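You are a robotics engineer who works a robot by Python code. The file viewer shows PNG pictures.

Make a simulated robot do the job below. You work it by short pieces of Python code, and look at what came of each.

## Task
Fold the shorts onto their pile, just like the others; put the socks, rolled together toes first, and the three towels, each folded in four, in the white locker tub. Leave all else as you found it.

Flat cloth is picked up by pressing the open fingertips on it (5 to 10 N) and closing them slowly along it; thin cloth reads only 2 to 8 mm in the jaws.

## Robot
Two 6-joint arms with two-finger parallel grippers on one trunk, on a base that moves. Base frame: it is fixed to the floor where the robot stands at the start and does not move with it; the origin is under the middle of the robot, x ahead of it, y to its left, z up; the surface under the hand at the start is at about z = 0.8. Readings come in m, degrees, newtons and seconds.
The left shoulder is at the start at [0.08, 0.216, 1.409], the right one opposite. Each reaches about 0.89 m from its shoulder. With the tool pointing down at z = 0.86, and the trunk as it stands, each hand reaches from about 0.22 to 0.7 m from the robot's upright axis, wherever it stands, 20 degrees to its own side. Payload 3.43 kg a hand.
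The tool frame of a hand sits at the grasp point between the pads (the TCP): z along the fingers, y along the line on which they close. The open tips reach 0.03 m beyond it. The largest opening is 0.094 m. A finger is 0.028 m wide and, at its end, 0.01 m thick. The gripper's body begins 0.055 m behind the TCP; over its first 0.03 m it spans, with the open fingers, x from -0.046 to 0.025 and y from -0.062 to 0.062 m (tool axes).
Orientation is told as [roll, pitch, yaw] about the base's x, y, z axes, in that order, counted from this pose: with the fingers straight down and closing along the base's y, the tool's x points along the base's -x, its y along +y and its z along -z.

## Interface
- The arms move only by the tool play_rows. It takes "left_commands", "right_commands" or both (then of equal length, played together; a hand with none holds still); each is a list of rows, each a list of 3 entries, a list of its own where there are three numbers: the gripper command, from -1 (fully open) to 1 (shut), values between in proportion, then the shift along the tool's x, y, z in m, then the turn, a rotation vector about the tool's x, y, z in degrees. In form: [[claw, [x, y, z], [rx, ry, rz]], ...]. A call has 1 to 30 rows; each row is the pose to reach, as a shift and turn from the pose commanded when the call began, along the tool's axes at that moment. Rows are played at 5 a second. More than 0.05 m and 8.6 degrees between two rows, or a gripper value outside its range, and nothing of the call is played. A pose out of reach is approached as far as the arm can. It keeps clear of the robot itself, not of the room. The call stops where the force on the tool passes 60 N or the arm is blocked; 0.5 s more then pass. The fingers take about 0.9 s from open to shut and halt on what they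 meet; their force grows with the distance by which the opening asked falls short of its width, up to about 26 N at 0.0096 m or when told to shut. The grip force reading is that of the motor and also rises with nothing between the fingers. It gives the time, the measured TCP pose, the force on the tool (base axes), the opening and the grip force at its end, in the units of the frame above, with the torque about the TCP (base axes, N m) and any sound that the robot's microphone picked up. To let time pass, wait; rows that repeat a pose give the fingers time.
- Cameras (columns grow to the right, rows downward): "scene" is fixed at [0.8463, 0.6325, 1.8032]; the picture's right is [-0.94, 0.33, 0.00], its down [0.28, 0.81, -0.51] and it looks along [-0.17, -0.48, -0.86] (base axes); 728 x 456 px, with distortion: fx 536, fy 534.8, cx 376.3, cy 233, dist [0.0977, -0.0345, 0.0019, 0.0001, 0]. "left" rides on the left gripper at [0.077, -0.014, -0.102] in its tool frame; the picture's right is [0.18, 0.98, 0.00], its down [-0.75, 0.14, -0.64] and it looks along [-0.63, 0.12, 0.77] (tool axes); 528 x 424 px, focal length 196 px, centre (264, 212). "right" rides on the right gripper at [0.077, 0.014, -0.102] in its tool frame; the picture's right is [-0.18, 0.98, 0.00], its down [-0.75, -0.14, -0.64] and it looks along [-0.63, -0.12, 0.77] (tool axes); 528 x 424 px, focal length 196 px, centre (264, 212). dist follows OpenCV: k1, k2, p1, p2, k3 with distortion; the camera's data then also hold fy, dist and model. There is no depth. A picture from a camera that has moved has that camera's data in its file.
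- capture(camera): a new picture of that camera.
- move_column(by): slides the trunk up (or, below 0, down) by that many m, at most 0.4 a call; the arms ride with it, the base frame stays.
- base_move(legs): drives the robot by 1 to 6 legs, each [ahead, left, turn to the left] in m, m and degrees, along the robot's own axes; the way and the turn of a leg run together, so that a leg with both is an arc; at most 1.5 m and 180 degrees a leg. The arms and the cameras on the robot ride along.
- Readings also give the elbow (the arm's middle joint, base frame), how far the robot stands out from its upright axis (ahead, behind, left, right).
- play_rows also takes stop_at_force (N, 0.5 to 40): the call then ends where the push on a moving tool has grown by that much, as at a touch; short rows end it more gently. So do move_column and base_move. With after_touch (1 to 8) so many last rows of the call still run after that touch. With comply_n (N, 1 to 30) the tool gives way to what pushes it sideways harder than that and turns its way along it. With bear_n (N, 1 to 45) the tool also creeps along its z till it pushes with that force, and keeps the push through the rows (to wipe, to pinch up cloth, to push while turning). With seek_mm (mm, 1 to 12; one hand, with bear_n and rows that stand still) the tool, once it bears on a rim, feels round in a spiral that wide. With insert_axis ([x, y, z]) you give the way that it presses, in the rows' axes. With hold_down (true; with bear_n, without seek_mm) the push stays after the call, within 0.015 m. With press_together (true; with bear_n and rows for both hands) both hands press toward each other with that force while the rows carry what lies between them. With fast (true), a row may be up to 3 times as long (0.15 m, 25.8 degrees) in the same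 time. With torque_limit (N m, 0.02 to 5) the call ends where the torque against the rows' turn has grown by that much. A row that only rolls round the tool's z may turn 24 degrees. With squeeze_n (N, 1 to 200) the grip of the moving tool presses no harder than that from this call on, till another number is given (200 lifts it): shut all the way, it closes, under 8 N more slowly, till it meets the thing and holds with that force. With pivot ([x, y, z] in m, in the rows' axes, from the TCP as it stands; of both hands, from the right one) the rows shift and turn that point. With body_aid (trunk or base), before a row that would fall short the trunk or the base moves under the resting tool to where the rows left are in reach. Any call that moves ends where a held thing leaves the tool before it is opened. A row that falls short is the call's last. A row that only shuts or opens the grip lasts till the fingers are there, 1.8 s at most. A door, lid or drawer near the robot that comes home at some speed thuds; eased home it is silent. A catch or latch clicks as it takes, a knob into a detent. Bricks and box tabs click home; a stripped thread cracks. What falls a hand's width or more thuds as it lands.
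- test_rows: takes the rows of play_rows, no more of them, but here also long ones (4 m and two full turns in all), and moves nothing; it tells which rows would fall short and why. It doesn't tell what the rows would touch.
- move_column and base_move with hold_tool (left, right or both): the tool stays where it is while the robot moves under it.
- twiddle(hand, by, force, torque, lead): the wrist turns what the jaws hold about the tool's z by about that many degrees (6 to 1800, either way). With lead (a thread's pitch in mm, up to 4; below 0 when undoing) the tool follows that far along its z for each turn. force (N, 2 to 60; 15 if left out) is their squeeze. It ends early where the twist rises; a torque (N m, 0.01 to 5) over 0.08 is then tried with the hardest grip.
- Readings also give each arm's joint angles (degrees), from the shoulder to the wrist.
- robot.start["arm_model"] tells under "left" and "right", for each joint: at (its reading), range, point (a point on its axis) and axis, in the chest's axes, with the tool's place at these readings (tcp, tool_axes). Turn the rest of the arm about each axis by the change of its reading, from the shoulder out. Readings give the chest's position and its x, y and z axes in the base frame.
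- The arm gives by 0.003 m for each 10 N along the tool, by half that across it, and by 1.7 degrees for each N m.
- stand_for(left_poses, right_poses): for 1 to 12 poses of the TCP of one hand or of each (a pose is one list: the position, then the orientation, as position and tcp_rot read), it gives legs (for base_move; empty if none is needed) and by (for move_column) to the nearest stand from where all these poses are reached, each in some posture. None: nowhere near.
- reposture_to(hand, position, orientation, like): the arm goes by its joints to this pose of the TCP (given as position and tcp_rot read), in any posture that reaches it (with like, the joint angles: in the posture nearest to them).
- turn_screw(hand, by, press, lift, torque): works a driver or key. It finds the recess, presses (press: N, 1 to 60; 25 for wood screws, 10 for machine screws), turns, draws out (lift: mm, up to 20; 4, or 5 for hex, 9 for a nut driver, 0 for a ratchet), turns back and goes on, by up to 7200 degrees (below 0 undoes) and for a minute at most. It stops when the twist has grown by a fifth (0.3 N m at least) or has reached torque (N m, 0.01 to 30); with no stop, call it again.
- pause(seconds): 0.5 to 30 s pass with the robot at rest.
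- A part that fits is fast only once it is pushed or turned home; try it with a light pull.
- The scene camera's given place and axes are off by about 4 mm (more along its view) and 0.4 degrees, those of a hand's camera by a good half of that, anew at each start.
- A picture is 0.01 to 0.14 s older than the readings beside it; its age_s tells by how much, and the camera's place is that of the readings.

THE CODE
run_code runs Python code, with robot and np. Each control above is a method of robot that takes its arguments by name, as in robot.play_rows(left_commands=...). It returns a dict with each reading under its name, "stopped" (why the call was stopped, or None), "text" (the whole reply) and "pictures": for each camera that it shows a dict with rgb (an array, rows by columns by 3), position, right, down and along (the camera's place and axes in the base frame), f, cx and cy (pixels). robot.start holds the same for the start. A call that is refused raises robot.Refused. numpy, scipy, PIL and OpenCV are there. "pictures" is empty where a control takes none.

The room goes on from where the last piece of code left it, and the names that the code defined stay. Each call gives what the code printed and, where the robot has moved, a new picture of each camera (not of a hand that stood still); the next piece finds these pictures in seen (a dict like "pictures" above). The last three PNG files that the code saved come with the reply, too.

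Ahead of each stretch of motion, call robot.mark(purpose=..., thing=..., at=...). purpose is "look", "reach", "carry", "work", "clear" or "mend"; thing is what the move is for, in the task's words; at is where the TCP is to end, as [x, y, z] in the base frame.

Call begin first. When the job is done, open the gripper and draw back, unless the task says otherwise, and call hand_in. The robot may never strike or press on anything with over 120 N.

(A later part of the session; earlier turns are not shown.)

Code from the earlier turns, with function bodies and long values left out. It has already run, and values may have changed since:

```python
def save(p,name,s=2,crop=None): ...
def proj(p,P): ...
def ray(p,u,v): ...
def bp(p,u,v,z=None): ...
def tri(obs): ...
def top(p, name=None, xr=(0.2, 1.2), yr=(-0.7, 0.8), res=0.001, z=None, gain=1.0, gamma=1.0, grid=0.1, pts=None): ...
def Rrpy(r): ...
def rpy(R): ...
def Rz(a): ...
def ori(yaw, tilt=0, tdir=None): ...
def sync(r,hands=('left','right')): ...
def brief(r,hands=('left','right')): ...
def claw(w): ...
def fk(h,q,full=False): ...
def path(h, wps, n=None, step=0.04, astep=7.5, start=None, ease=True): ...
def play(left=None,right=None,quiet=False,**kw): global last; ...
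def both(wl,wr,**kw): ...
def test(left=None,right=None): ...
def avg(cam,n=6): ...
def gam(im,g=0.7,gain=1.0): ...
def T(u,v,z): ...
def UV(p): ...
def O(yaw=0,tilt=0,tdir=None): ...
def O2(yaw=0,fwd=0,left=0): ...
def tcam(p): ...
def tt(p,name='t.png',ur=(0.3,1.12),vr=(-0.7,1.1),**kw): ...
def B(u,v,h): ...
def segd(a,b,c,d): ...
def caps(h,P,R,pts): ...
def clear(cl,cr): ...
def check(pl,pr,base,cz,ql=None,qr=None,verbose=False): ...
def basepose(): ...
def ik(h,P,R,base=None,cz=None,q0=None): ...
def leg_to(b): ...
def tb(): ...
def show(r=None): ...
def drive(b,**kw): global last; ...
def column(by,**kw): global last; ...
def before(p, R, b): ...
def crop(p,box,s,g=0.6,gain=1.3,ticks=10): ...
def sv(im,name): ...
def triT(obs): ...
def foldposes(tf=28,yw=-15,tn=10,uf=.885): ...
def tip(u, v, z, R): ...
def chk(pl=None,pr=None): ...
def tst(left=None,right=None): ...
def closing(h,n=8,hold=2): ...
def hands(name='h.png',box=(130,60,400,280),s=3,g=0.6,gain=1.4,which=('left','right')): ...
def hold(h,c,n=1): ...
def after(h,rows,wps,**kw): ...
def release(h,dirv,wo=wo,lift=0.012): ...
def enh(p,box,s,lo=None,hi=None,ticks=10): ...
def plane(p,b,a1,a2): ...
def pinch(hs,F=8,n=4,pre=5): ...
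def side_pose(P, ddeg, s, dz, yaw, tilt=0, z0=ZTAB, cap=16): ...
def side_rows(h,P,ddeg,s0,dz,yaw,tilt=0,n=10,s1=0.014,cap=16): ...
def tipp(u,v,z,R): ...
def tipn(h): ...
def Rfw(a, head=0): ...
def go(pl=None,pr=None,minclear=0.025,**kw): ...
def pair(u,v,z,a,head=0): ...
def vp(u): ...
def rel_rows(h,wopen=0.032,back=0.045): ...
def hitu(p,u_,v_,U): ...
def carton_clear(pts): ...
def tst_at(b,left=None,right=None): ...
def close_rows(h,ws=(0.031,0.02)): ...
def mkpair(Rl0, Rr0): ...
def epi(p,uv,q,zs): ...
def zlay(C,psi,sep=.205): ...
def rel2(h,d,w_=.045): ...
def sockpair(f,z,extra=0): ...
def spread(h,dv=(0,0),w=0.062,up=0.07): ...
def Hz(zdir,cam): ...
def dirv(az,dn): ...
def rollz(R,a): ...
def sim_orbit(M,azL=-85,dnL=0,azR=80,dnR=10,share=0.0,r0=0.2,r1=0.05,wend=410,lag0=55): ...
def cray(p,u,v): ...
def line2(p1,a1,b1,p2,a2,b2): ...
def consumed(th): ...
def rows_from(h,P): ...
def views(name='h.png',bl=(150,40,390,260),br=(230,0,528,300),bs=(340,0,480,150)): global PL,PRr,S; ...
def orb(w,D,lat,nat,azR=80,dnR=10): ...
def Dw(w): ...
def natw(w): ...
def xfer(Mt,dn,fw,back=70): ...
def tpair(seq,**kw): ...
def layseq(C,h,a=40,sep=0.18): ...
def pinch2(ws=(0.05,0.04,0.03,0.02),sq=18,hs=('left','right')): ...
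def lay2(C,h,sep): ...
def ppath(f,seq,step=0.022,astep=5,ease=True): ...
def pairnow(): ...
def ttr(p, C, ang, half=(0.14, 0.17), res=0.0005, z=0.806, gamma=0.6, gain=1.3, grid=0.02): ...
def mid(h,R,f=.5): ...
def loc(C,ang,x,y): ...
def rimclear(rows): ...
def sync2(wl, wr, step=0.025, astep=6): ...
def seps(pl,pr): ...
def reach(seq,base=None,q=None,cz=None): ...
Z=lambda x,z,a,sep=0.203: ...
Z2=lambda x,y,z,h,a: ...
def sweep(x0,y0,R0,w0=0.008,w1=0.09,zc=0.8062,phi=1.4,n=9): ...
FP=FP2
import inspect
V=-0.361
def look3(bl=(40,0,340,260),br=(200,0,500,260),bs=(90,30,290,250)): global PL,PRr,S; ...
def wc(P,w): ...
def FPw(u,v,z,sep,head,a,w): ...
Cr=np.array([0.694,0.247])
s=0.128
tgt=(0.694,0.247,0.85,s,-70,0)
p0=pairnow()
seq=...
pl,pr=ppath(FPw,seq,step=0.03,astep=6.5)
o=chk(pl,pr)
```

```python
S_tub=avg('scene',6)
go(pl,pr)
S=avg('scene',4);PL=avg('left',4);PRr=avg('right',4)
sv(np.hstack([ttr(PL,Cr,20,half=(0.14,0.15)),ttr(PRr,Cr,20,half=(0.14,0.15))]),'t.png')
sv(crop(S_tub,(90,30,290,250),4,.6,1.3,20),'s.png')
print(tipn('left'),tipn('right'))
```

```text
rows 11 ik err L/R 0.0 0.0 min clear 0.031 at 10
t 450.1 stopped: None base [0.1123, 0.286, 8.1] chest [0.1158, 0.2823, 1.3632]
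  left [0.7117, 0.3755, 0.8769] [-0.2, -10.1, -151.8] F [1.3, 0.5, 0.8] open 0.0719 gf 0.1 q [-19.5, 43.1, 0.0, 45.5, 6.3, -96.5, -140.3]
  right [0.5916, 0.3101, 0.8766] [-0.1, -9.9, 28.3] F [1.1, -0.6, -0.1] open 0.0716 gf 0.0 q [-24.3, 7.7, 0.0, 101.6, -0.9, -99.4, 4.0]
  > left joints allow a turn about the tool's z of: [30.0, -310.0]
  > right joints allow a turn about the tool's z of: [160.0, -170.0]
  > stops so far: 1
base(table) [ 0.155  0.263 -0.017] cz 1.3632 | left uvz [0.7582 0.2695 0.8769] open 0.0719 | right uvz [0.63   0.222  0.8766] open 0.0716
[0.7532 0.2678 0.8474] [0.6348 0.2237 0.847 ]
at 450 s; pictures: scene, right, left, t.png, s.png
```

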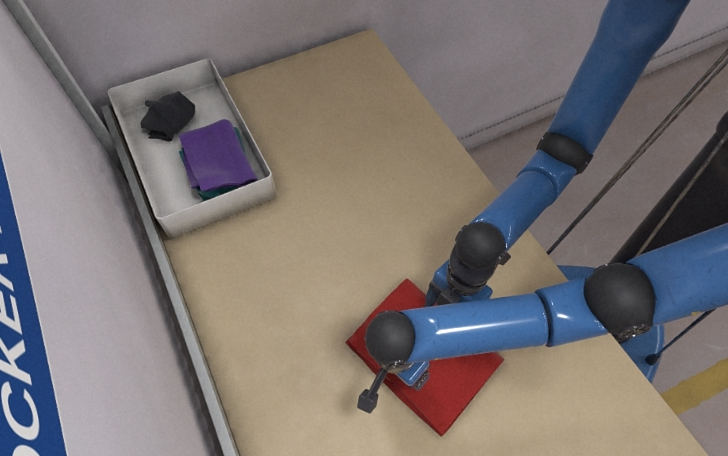

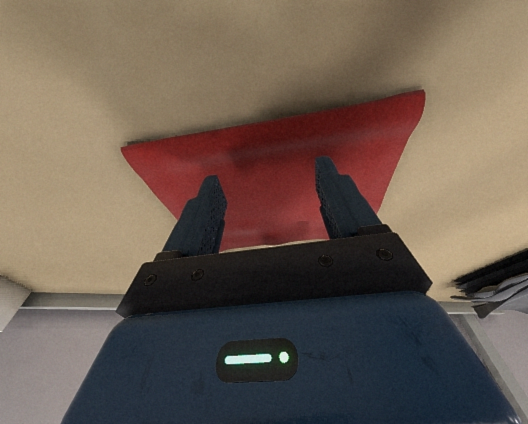

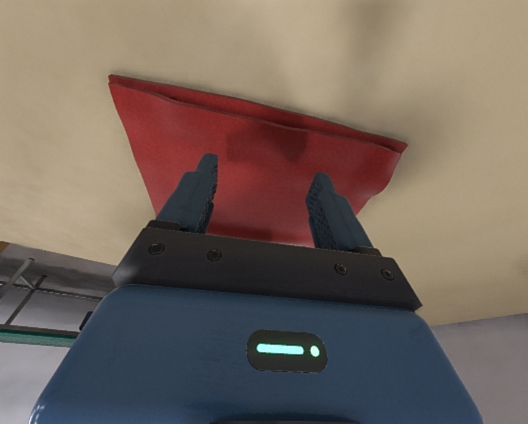

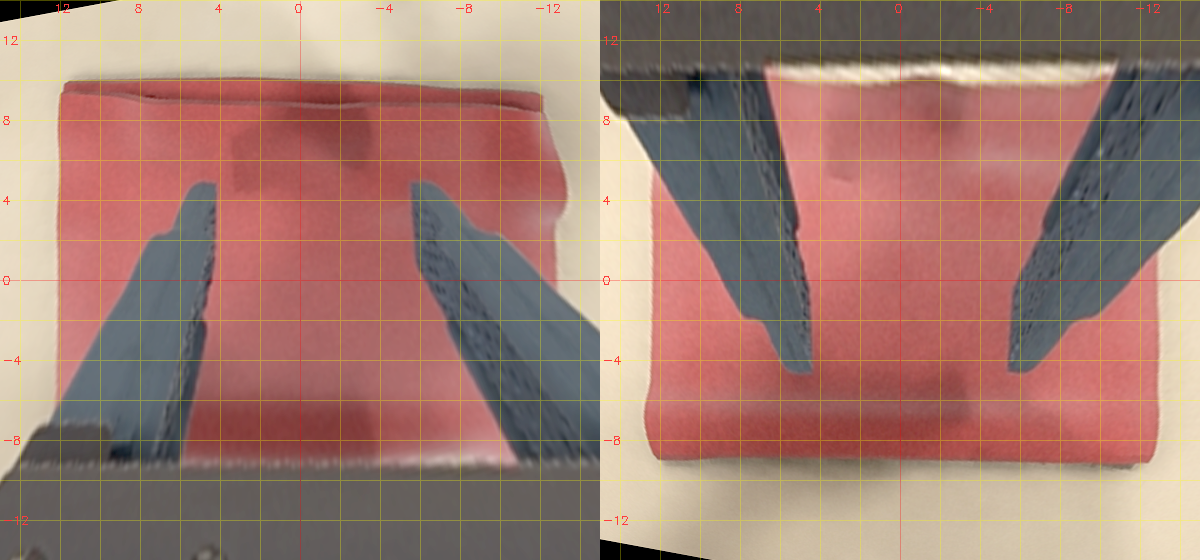

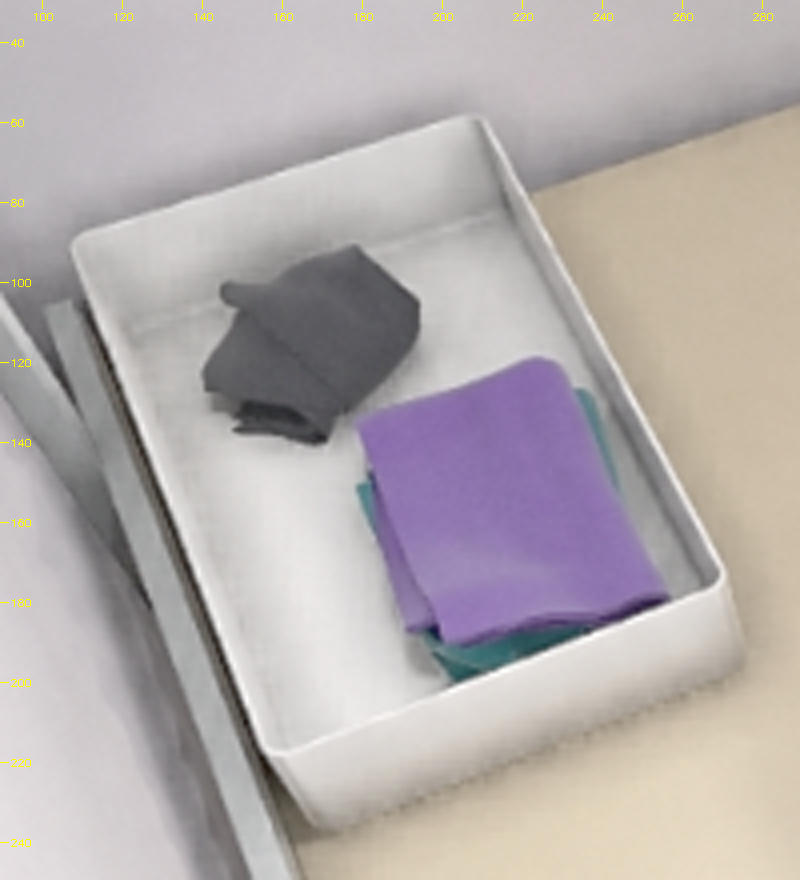

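```python
c=loc(Cr,20,0.001,-0.003)
seq=[(0.694,0.247,0.848,s,-70,0,0.072),(c[0],c[1],0.825,s+.001,-70,0,0.072),(c[0],c[1],0.809,s+.002,-70,0,0.072)]
pl,pr=ppath(FPw,seq,step=0.014)
robot.mark(purpose='reach',thing='red towel',at=list(map(float,pl[-1][0])))
if go(pl,pr) is not None:
    robot.mark(purpose='work',thing='red towel',at=list(map(float,pl[-1][0])))
    pinch2((0.06,0.05,0.04,0.03,0.02),sq=20)
look3((110,40,410,260),(110,40,410,260),(320,250,540,456))
```

```text
rows 3 ik err L/R 0.0 0.0 min clear 0.033 at 0
t 451.1 stopped: None base [0.1123, 0.286, 8.1] chest [0.1151, 0.2821, 1.3633]
  left [0.715, 0.3745, 0.8392] [-0.1, -10.1, -151.7] F [0.5, 0.2, 3.5] open 0.0719 gf 0.1 q [-19.5, 47.9, 0.0, 29.3, 6.3, -85.1, -141.5]
  right [0.5928, 0.308, 0.8389] [-0.2, -10.0, 28.3] F [0.7, -0.2, 2.6] open 0.0716 gf 0.0 q [-24.0, 6.7, 0.0, 95.9, -0.9, -92.7, 3.8]
  > left joints allow a turn about the tool's z of: [30.0, -310.0]
  > right joints allow a turn about the tool's z of: [160.0, -170.0]
  > stops so far: 1
base(table) [ 0.154  0.263 -0.017] cz 1.3633 | left uvz [0.7613 0.268  0.8392] open 0.0719 | right uvz [0.6309 0.2198 0.8389] open 0.0716
contact [('left', array([0.7565, 0.2661, 0.8065]), [-1.0, -0.8, 6.8]), ('right', array([0.6358, 0.2214, 0.8059]), [0.5, -0.3, 7.9])]
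t 456.7 stopped: None base [0.1123, 0.286, 8.1] chest [0.1141, 0.2821, 1.3632]
  left [0.7146, 0.373, 0.8379] [0.0, -9.9, -151.9] F [-1.5, -0.3, 9.5] open 0.0116 gf 16.0 q [-19.6, 47.9, 0.0, 28.8, 6.3, -84.5, -141.5]
  right [0.593, 0.3083, 0.838] [0.1, -10.4, 28.1] F [2.2, 2.3, 4.9] open 0.0117 gf 19.5 q [-23.8, 6.6, 0.0, 95.7, -0.6, -92.0, 3.9]
  > left joints allow a turn about the tool's z of: [30.0, -310.0]
  > right joints allow a turn about the tool's z of: [160.0, -170.0]
  > stops so far: 1
base(table) [ 0.153  0.263 -0.017] cz 1.3632 | left uvz [0.7607 0.2666 0.8379] open 0.0116 | right uvz [0.6311 0.22   0.838 ] open 0.0117
at 457 s; pictures: scene, right, left, l.png, s.png
```

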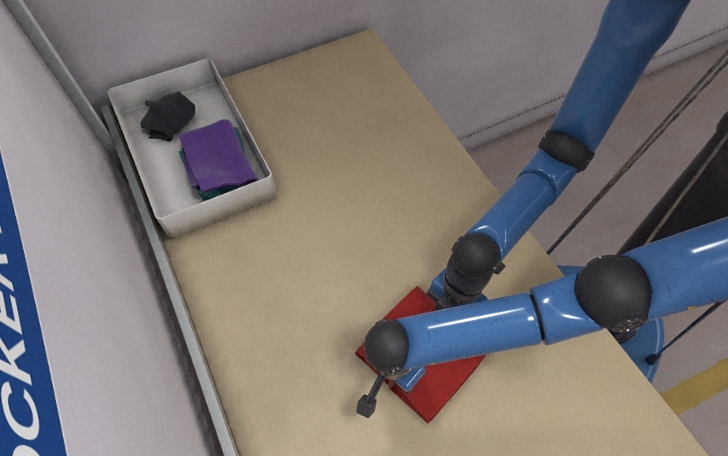

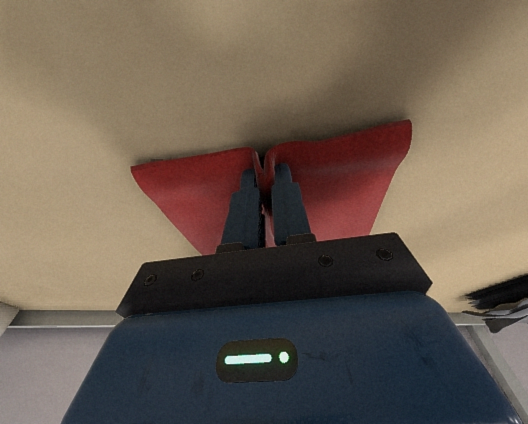

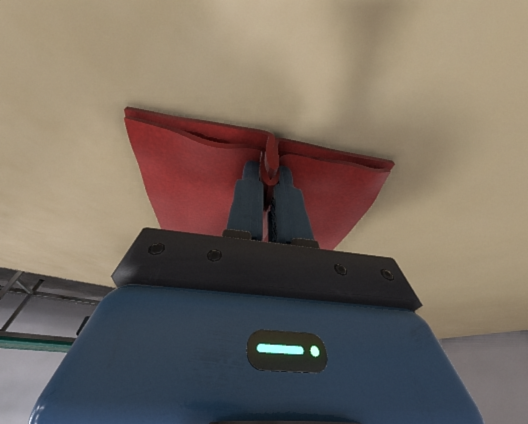

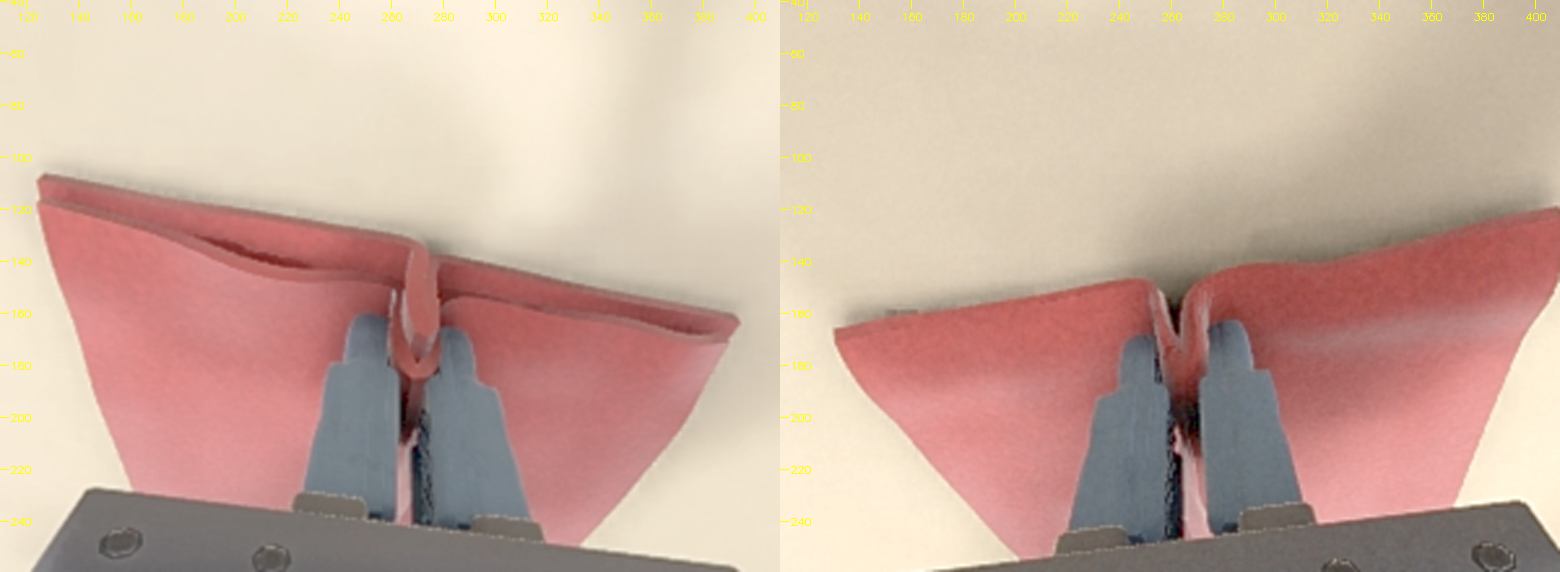

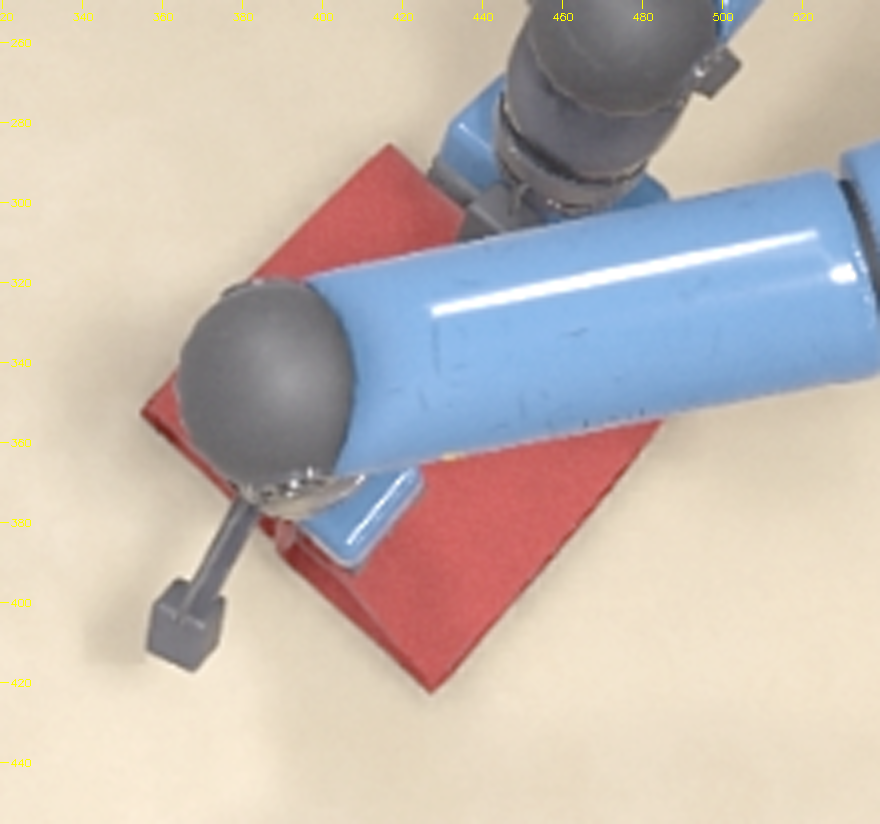

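```python
p0=pairnow();print(p0);s=round(p0[3],4)
seq=[(p0[0],p0[1],p0[2],s,p0[4],0),(p0[0]+.002,p0[1]-.001,0.86,s,-68.5,0),(0.712,0.236,0.915,s,-58,4),(0.79,0.20,0.975,s,-28,19),(0.905,0.146,1.012,s,0,36)]
pl,pr=ppath(FP,seq,step=0.024,astep=5.5)
print(len(pl),tst(pl,pr)[:300]);o=chk(pl,pr);print(o[:,2])
robot.mark(purpose='work',thing='red towel',at=list(map(float,pl[-1][0])))
go(pl,pr,minclear=0.024)
look3((110,40,410,260),(110,40,410,260),(160,160,400,400))
```

```text
(np.float64(0.6960500000000001), np.float64(0.24334999999999998), np.float64(0.8084), 0.12715541671513647, -70.28252409436782, 0)
18 every row is in reach
rows 18 ik err L/R 0.0 0.0 min clear 0.033 at 1
[0.034 0.033 0.034 0.039 0.048 0.052 0.052 0.052 0.052 0.052 0.052 0.052 0.052 0.052 0.052 0.052 0.052 0.052]
rows 18 ik err L/R 0.0 0.0 min clear 0.033 at 1
t 460.8 stopped: None base [0.1123, 0.286, 8.1] chest [0.1163, 0.2816, 1.3632]
  left [0.8487, 0.3404, 1.033] [35.9, -8.0, -87.8] F [1.1, 0.0, -1.6] open 0.0099 gf 25.6 q [-22.9, 42.5, 0.0, 68.1, -3.7, -74.0, -70.6]
  right [0.8694, 0.2041, 1.0312] [-36.1, -8.2, 104.1] F [-0.7, 3.2, 0.0] open 0.0112 gf 17.5 q [0.5, 34.6, 0.0, 82.1, 10.4, -81.2, -92.0]
  > left joints allow a turn about the tool's z of: [100.0, -240.0]
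  > right joints allow a turn about the tool's z of: [260.0, -80.0]
  > stops so far: 1
base(table) [ 0.156  0.262 -0.017] cz 1.3632 | left uvz [0.8888 0.2151 1.033 ] open 0.0099 | right uvz [0.8897 0.0772 1.0312] open 0.0112
at 463 s; pictures: scene, right, left, l.png, s.png
```

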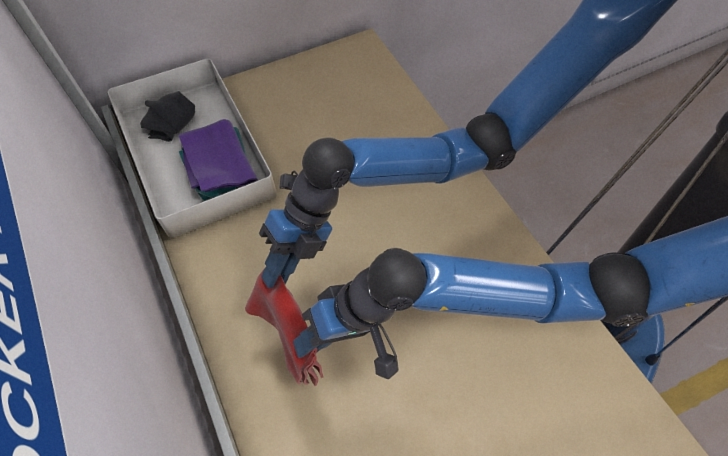

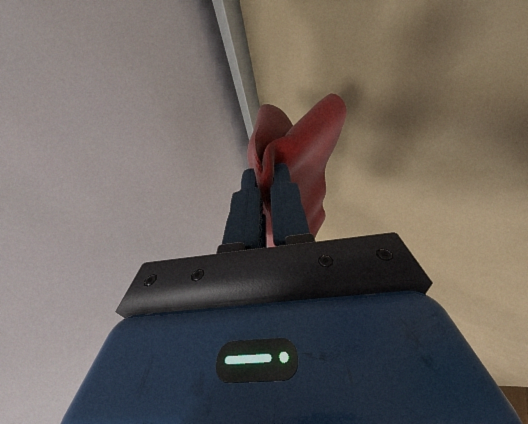

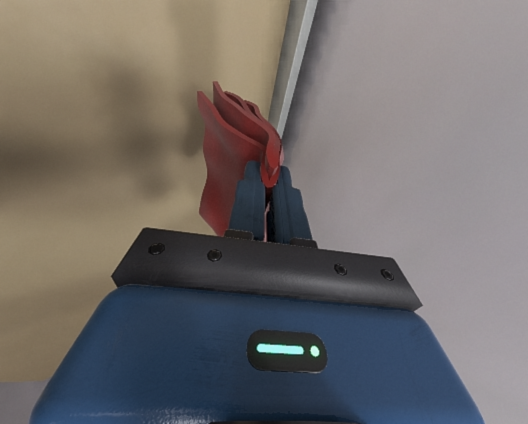

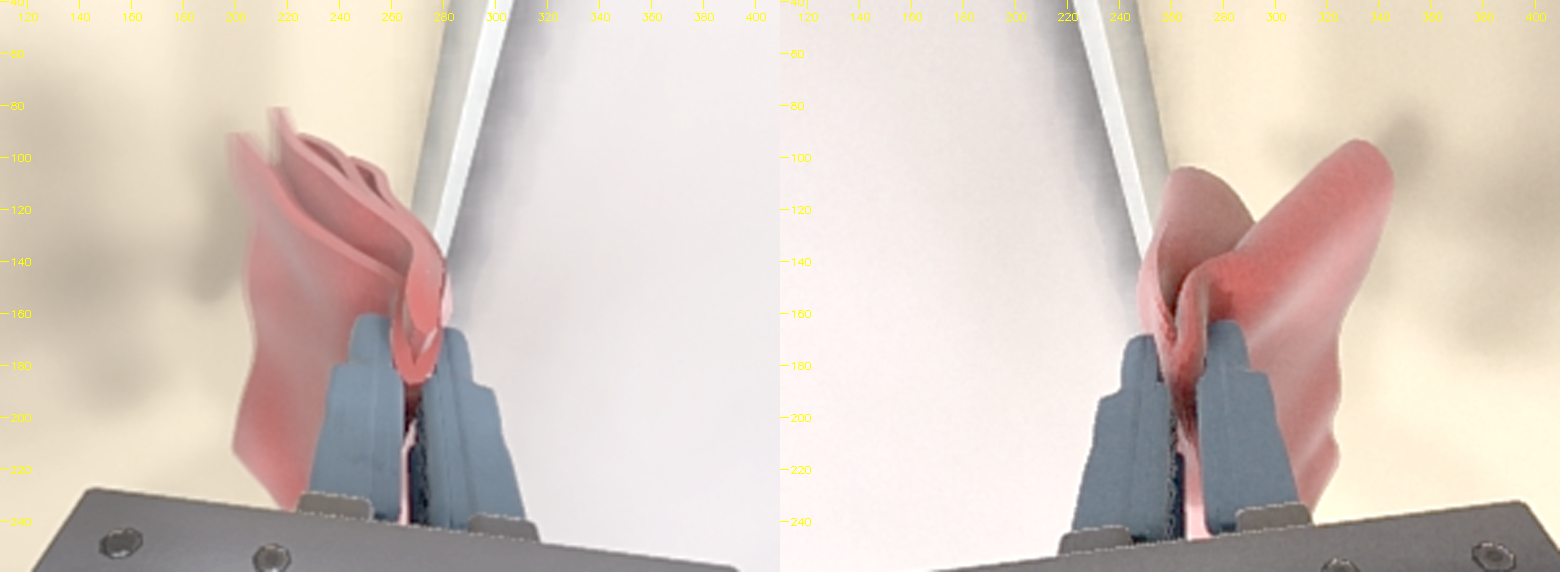

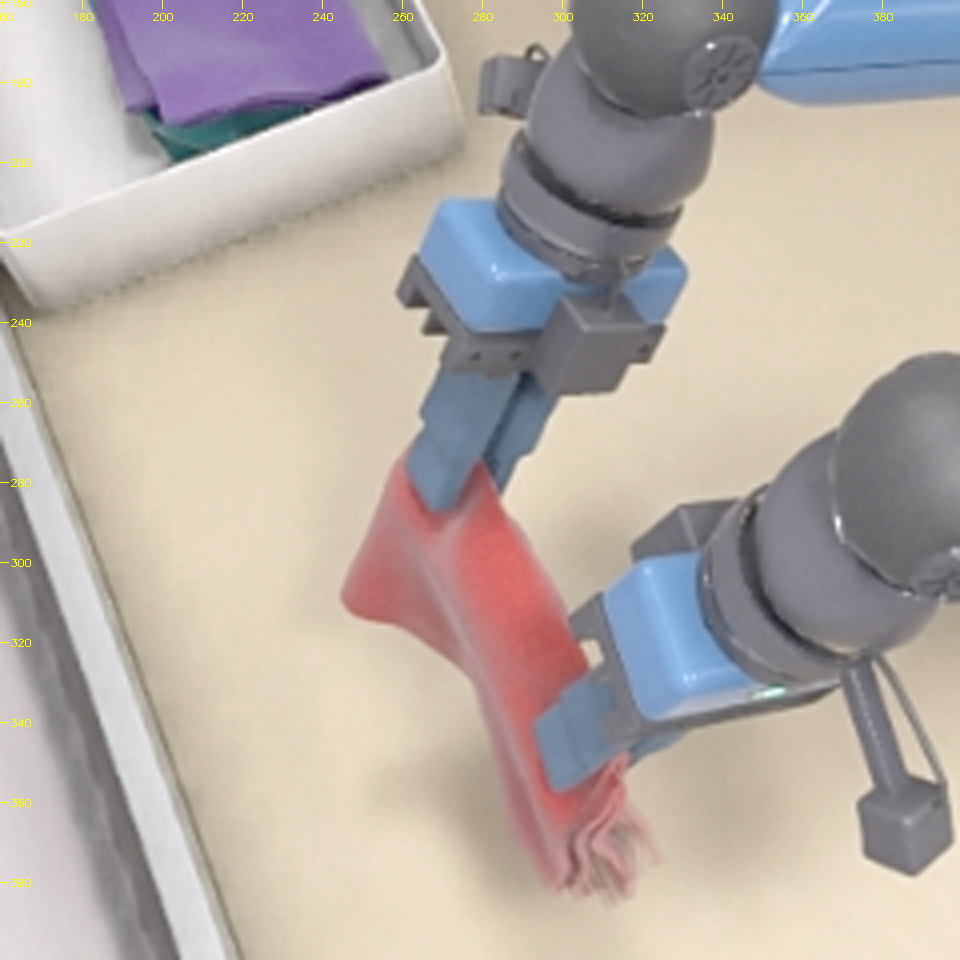

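```python
robot.mark(purpose='carry',thing='red towel',at=list(map(float,FP(0.968,V,1.012,s,0,36)[0][0])))
drive(B(0.218,-0.243,0))
print(pairnow())
look3((110,20,410,240),(110,20,410,240),(90,30,290,250))
```

```text
t 466.9 stopped: None base [0.2475, -0.2063, 7.7] chest [0.2494, -0.2121, 1.3632]
  left [0.9817, -0.1564, 1.0325] [36.4, -7.8, -87.8] F [2.0, -0.1, 0.5] open 0.0099 gf 26.0 q [-23.1, 42.2, 0.0, 68.4, -4.3, -73.7, -70.3]
  right [1.0018, -0.2921, 1.0312] [-36.0, -8.2, 103.8] F [-0.3, 2.2, -0.1] open 0.0112 gf 16.8 q [0.5, 34.6, 0.0, 82.2, 10.3, -81.3, -91.9]
  > stops so far: 1
base(table) [ 0.216 -0.246 -0.225] cz 1.3632 | left uvz [ 0.9491 -0.2956  1.0325] open 0.0099 | right uvz [ 0.9495 -0.4328  1.0312] open 0.0112
(np.float64(0.9666), np.float64(-0.36425), np.float64(1.0079), 0.12690015760431508, 0.09030060216527147, 0)
at 467 s; pictures: scene, right, left, l.png, s.png
```

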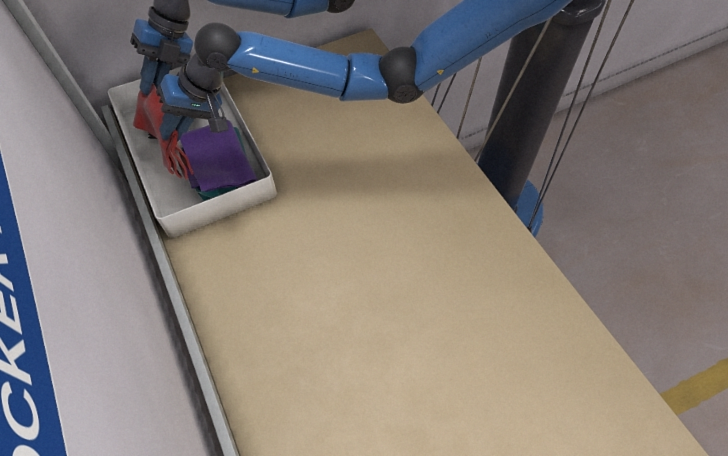

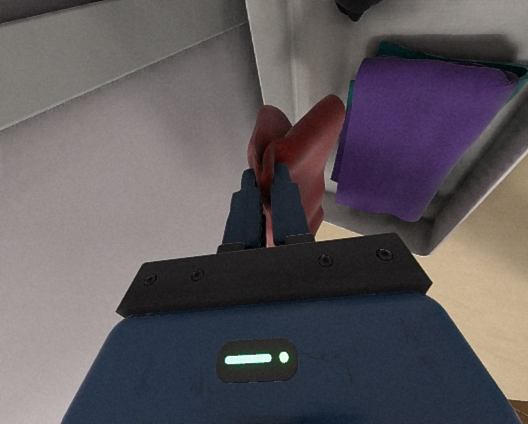

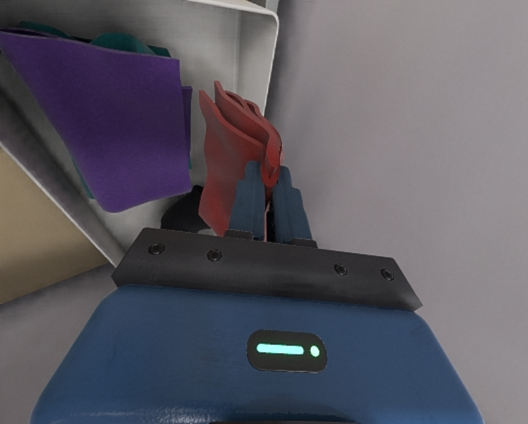

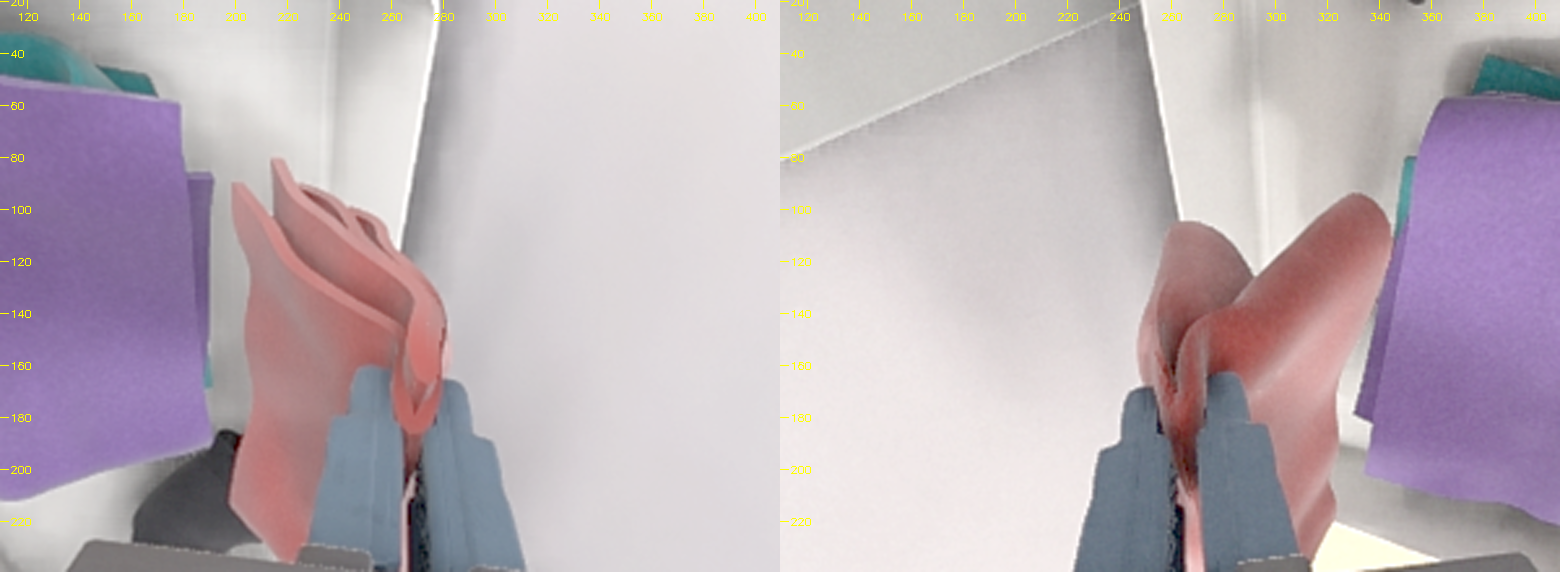

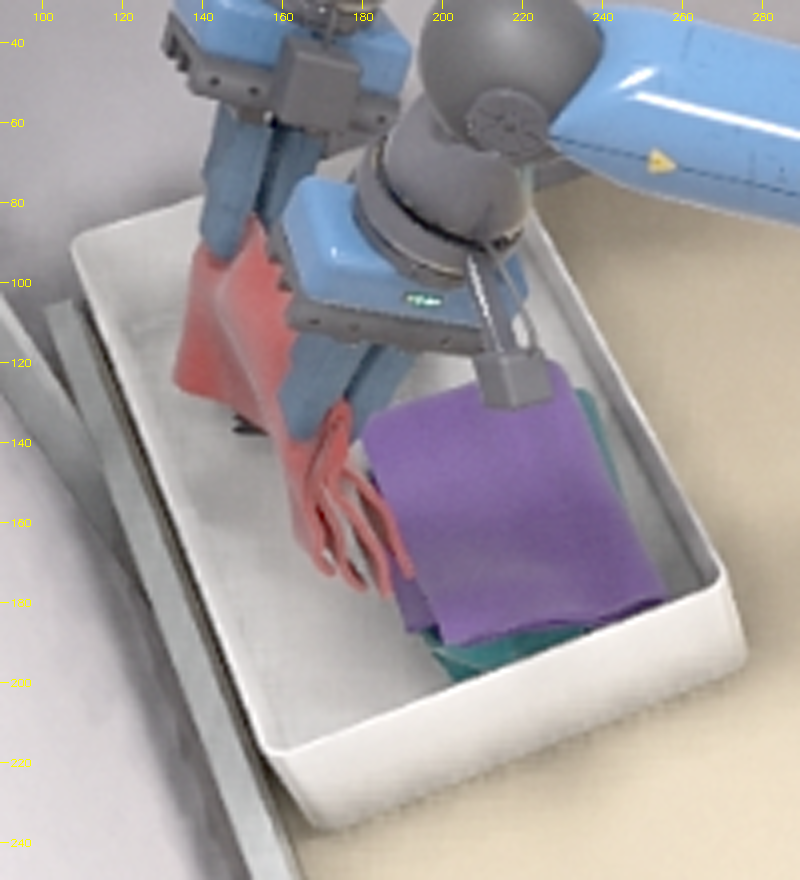

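```python
print('near-open outer',triT([(PL,200,90),(S,192,173)]))
print('near-open inner',triT([(PL,216,81),(S,186.5,178.5)]))
print('far-open inner',triT([(PL,226,91),(S,180,177)]))
print('far-open outer',triT([(PL,246,100),(S,172,173)]))
print('near-closed',triT([(PL,198,213),(PRr,335,96)]))
print('far-closed',triT([(S,133,125),(PRr,262,106)]))
print('purple far-open top',triT([(PL,178.5,59),(PRr,335,202),(S,200,190.5)]))
print('purple far-open bottom',triT([(PL,191,86),(PRr,331,178),(S,191.5,187.5)]))
print('purple far-closed',triT([(PL,191,191),(PRr,358,66),(S,179,136)]))
```

```text
near-open outer (array([ 0.9536, -0.2696,  0.9169]), [0.0032, 0.0032])
near-open inner (array([ 0.9681, -0.2628,  0.9159]), [0.004, 0.004])
far-open inner (array([ 0.9777, -0.2707,  0.9174]), [0.0034, 0.0034])
far-open outer (array([ 0.9872, -0.2705,  0.9372]), [0.0034, 0.0034])
near-closed (array([ 0.9496, -0.4477,  0.9045]), [0.0033, 0.0033])
far-closed (array([ 1.0218, -0.4417,  0.9224]), [0.0013, 0.0013])
purple far-open top (array([ 0.9544, -0.2633,  0.8632]), [0.004, 0.0013, 0.0028])
purple far-open bottom (array([ 0.9702, -0.2946,  0.8437]), [0.0042, 0.0007, 0.0042])
purple far-closed (array([ 0.9516, -0.451 ,  0.8458]), [0.0061, 0.0015, 0.0073])
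at 467 s; pictures: none, as the robot has not moved
```

```python
p0=pairnow();V=-0.363
seq=[(p0[0],p0[1],p0[2],s,p0[4],36),(0.985,V,0.975,s,0,39),(0.989,V,0.948,s,0,40),(0.98,V,0.939,s,0,40),(0.955,V,0.936,s,0,37),(0.92,V,0.927,s,0,31),(0.902,V,0.916,s,0,25)]
pl,pr=ppath(FP,seq,step=0.015);print(rimclear(pl),rimclear(pr))
robot.mark(purpose='carry',thing='red towel',at=list(map(float,pl[-1][0])))
go(pl,pr)
look3((130,20,430,260),(100,20,400,260))
```

```text
[0.12  0.11  0.099 0.087 0.077 0.072 0.072 0.071 0.069 0.067 0.064] [0.138 0.125 0.112 0.099 0.087 0.089 0.092 0.087 0.083 0.081 0.075]
rows 11 ik err L/R 0.0 0.0 min clear 0.052 at 0
t 469.9 stopped: None base [0.2475, -0.2063, 7.7] chest [0.2487, -0.2108, 1.3632]
  left [0.9216, -0.1625, 0.9431] [25.5, -9.2, -85.9] F [0.5, 1.2, -1.7] open 0.0097 gf 25.9 q [-24.1, 34.9, 0.0, 68.7, -0.8, -76.6, -67.8]
  right [0.9414, -0.2988, 0.9433] [-25.5, -8.9, 102.7] F [1.5, 1.7, 1.1] open 0.0109 gf 16.3 q [0.5, 26.7, 0.0, 82.6, 10.3, -84.4, -91.8]
  > left joints allow a turn about the tool's z of: [100.0, -240.0]
  > right joints allow a turn about the tool's z of: [260.0, -80.0]
  > stops so far: 1
base(table) [ 0.216 -0.244 -0.208] cz 1.3632 | left uvz [ 0.8887 -0.2931  0.9431] open 0.0097 | right uvz [ 0.8888 -0.4308  0.9433] open 0.0109
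at 470 s; pictures: scene, right, left, l.png, s.png
```

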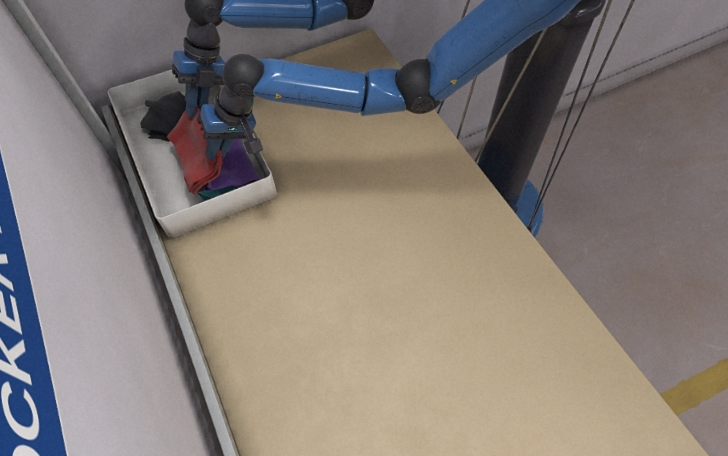

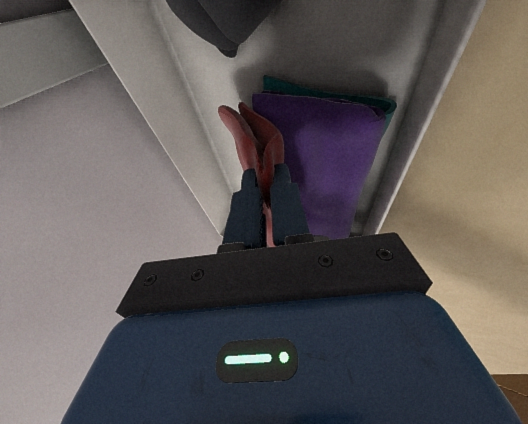

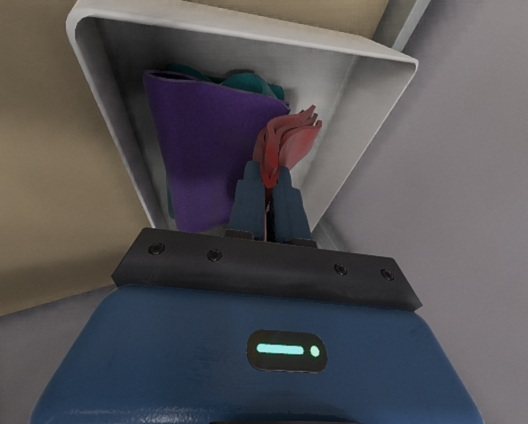

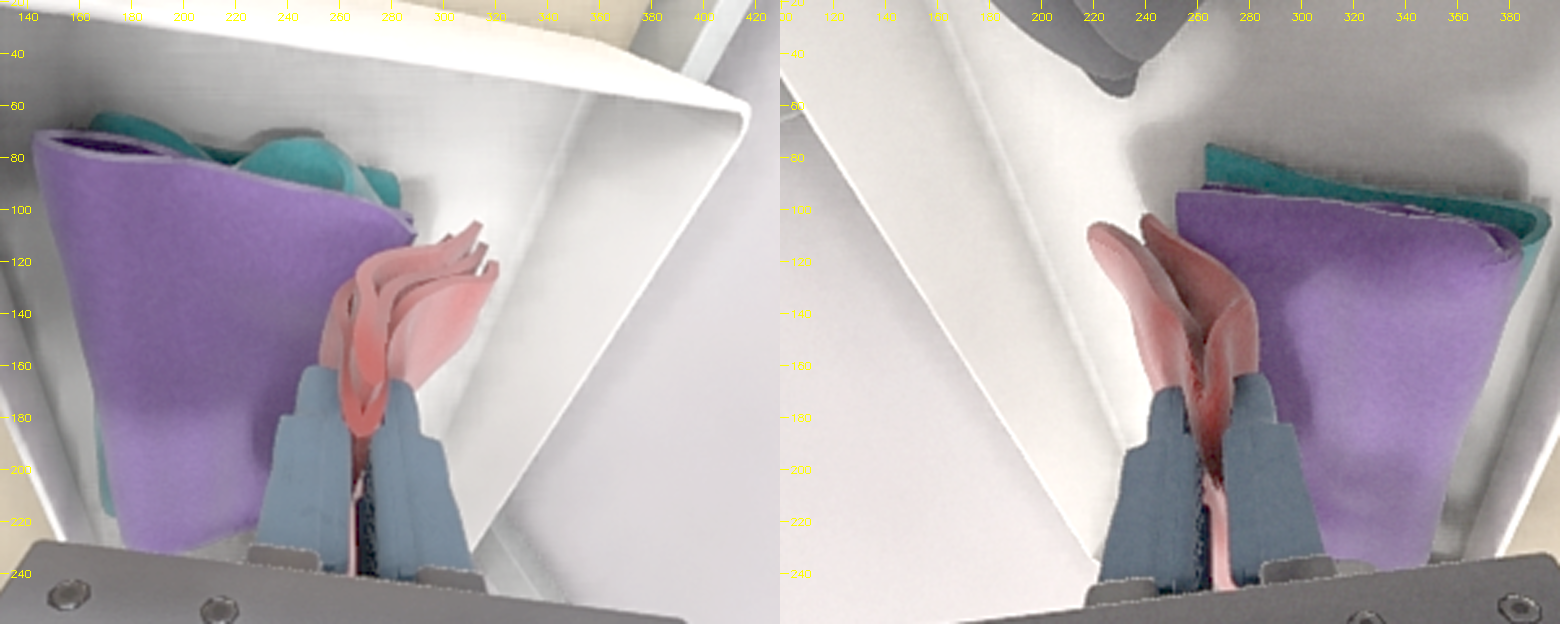

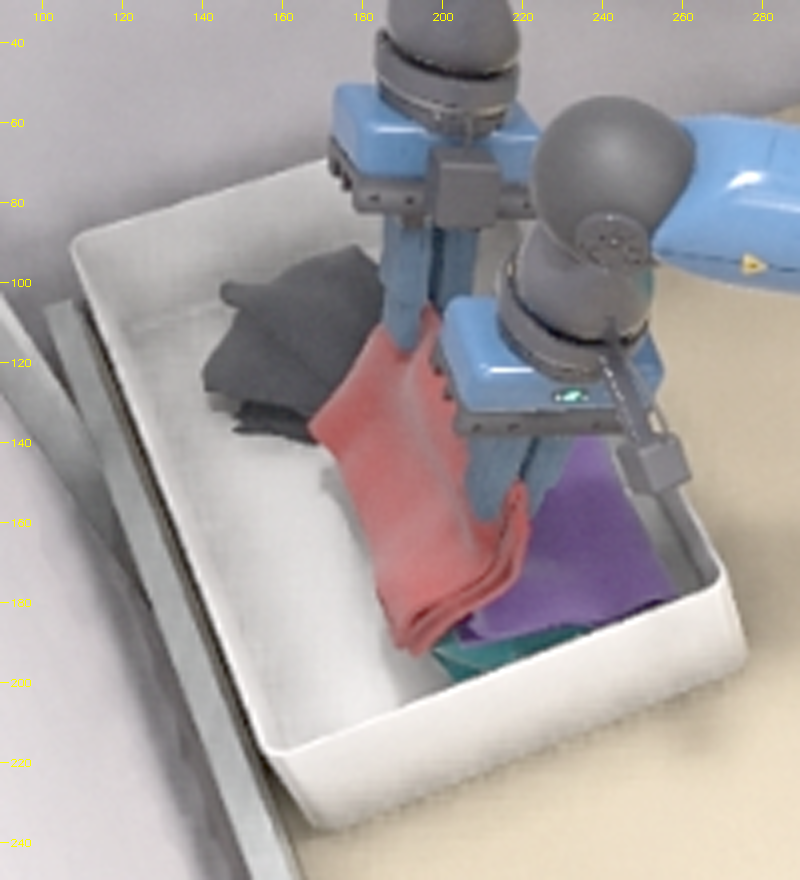

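```python
print(triT([(PL,313,105),(S,193.5,193)]),triT([(PRr,218,108),(S,167,136)]))
seq=[(0.902,V,0.916,s,0,25),(0.887,V,0.897,s,0,17),(0.878,V,0.879,s,0,9),(0.875,V,0.867,s,0,5)]
pl,pr=ppath(FP,seq,step=0.014);print(rimclear(pl),rimclear(pr))
robot.mark(purpose='carry',thing='red towel',at=list(map(float,pl[-1][0])))
go(pl,pr)
look3((130,20,430,260),(100,20,400,260))
```

```text
(array([ 0.9672, -0.2644,  0.8622]), [0.0024, 0.0024]) (array([ 0.9717, -0.451 ,  0.8531]), [0.0024, 0.0024])
[0.062 0.056 0.048 0.043 0.04 ] [0.066 0.056 0.048 0.043 0.04 ]
rows 5 ik err L/R 0.0 0.0 min clear 0.052 at 0
t 471.5 stopped: None base [0.2475, -0.2063, 7.7] chest [0.2482, -0.2104, 1.3632]
  left [0.9055, -0.1645, 0.8975] [5.4, -10.1, -82.6] F [2.5, -1.0, 3.1] open 0.0095 gf 26.1 q [-22.0, 45.6, 0.0, 44.2, 7.5, -81.2, -68.8]
  right [0.9239, -0.3007, 0.8972] [-5.2, -9.9, 99.1] F [1.1, 2.4, 1.9] open 0.0107 gf 15.5 q [0.4, 35.2, 0.0, 63.3, 10.1, -93.4, -90.0]
  > left joints allow a turn about the tool's z of: [100.0, -240.0]
  > right joints allow a turn about the tool's z of: [260.0, -80.0]
  > stops so far: 1
base(table) [ 0.215 -0.244 -0.208] cz 1.3632 | left uvz [ 0.8725 -0.2927  0.8975] open 0.0095 | right uvz [ 0.8712 -0.4302  0.8972] open 0.0107
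at 472 s; pictures: scene, right, left, l.png, s.png
```

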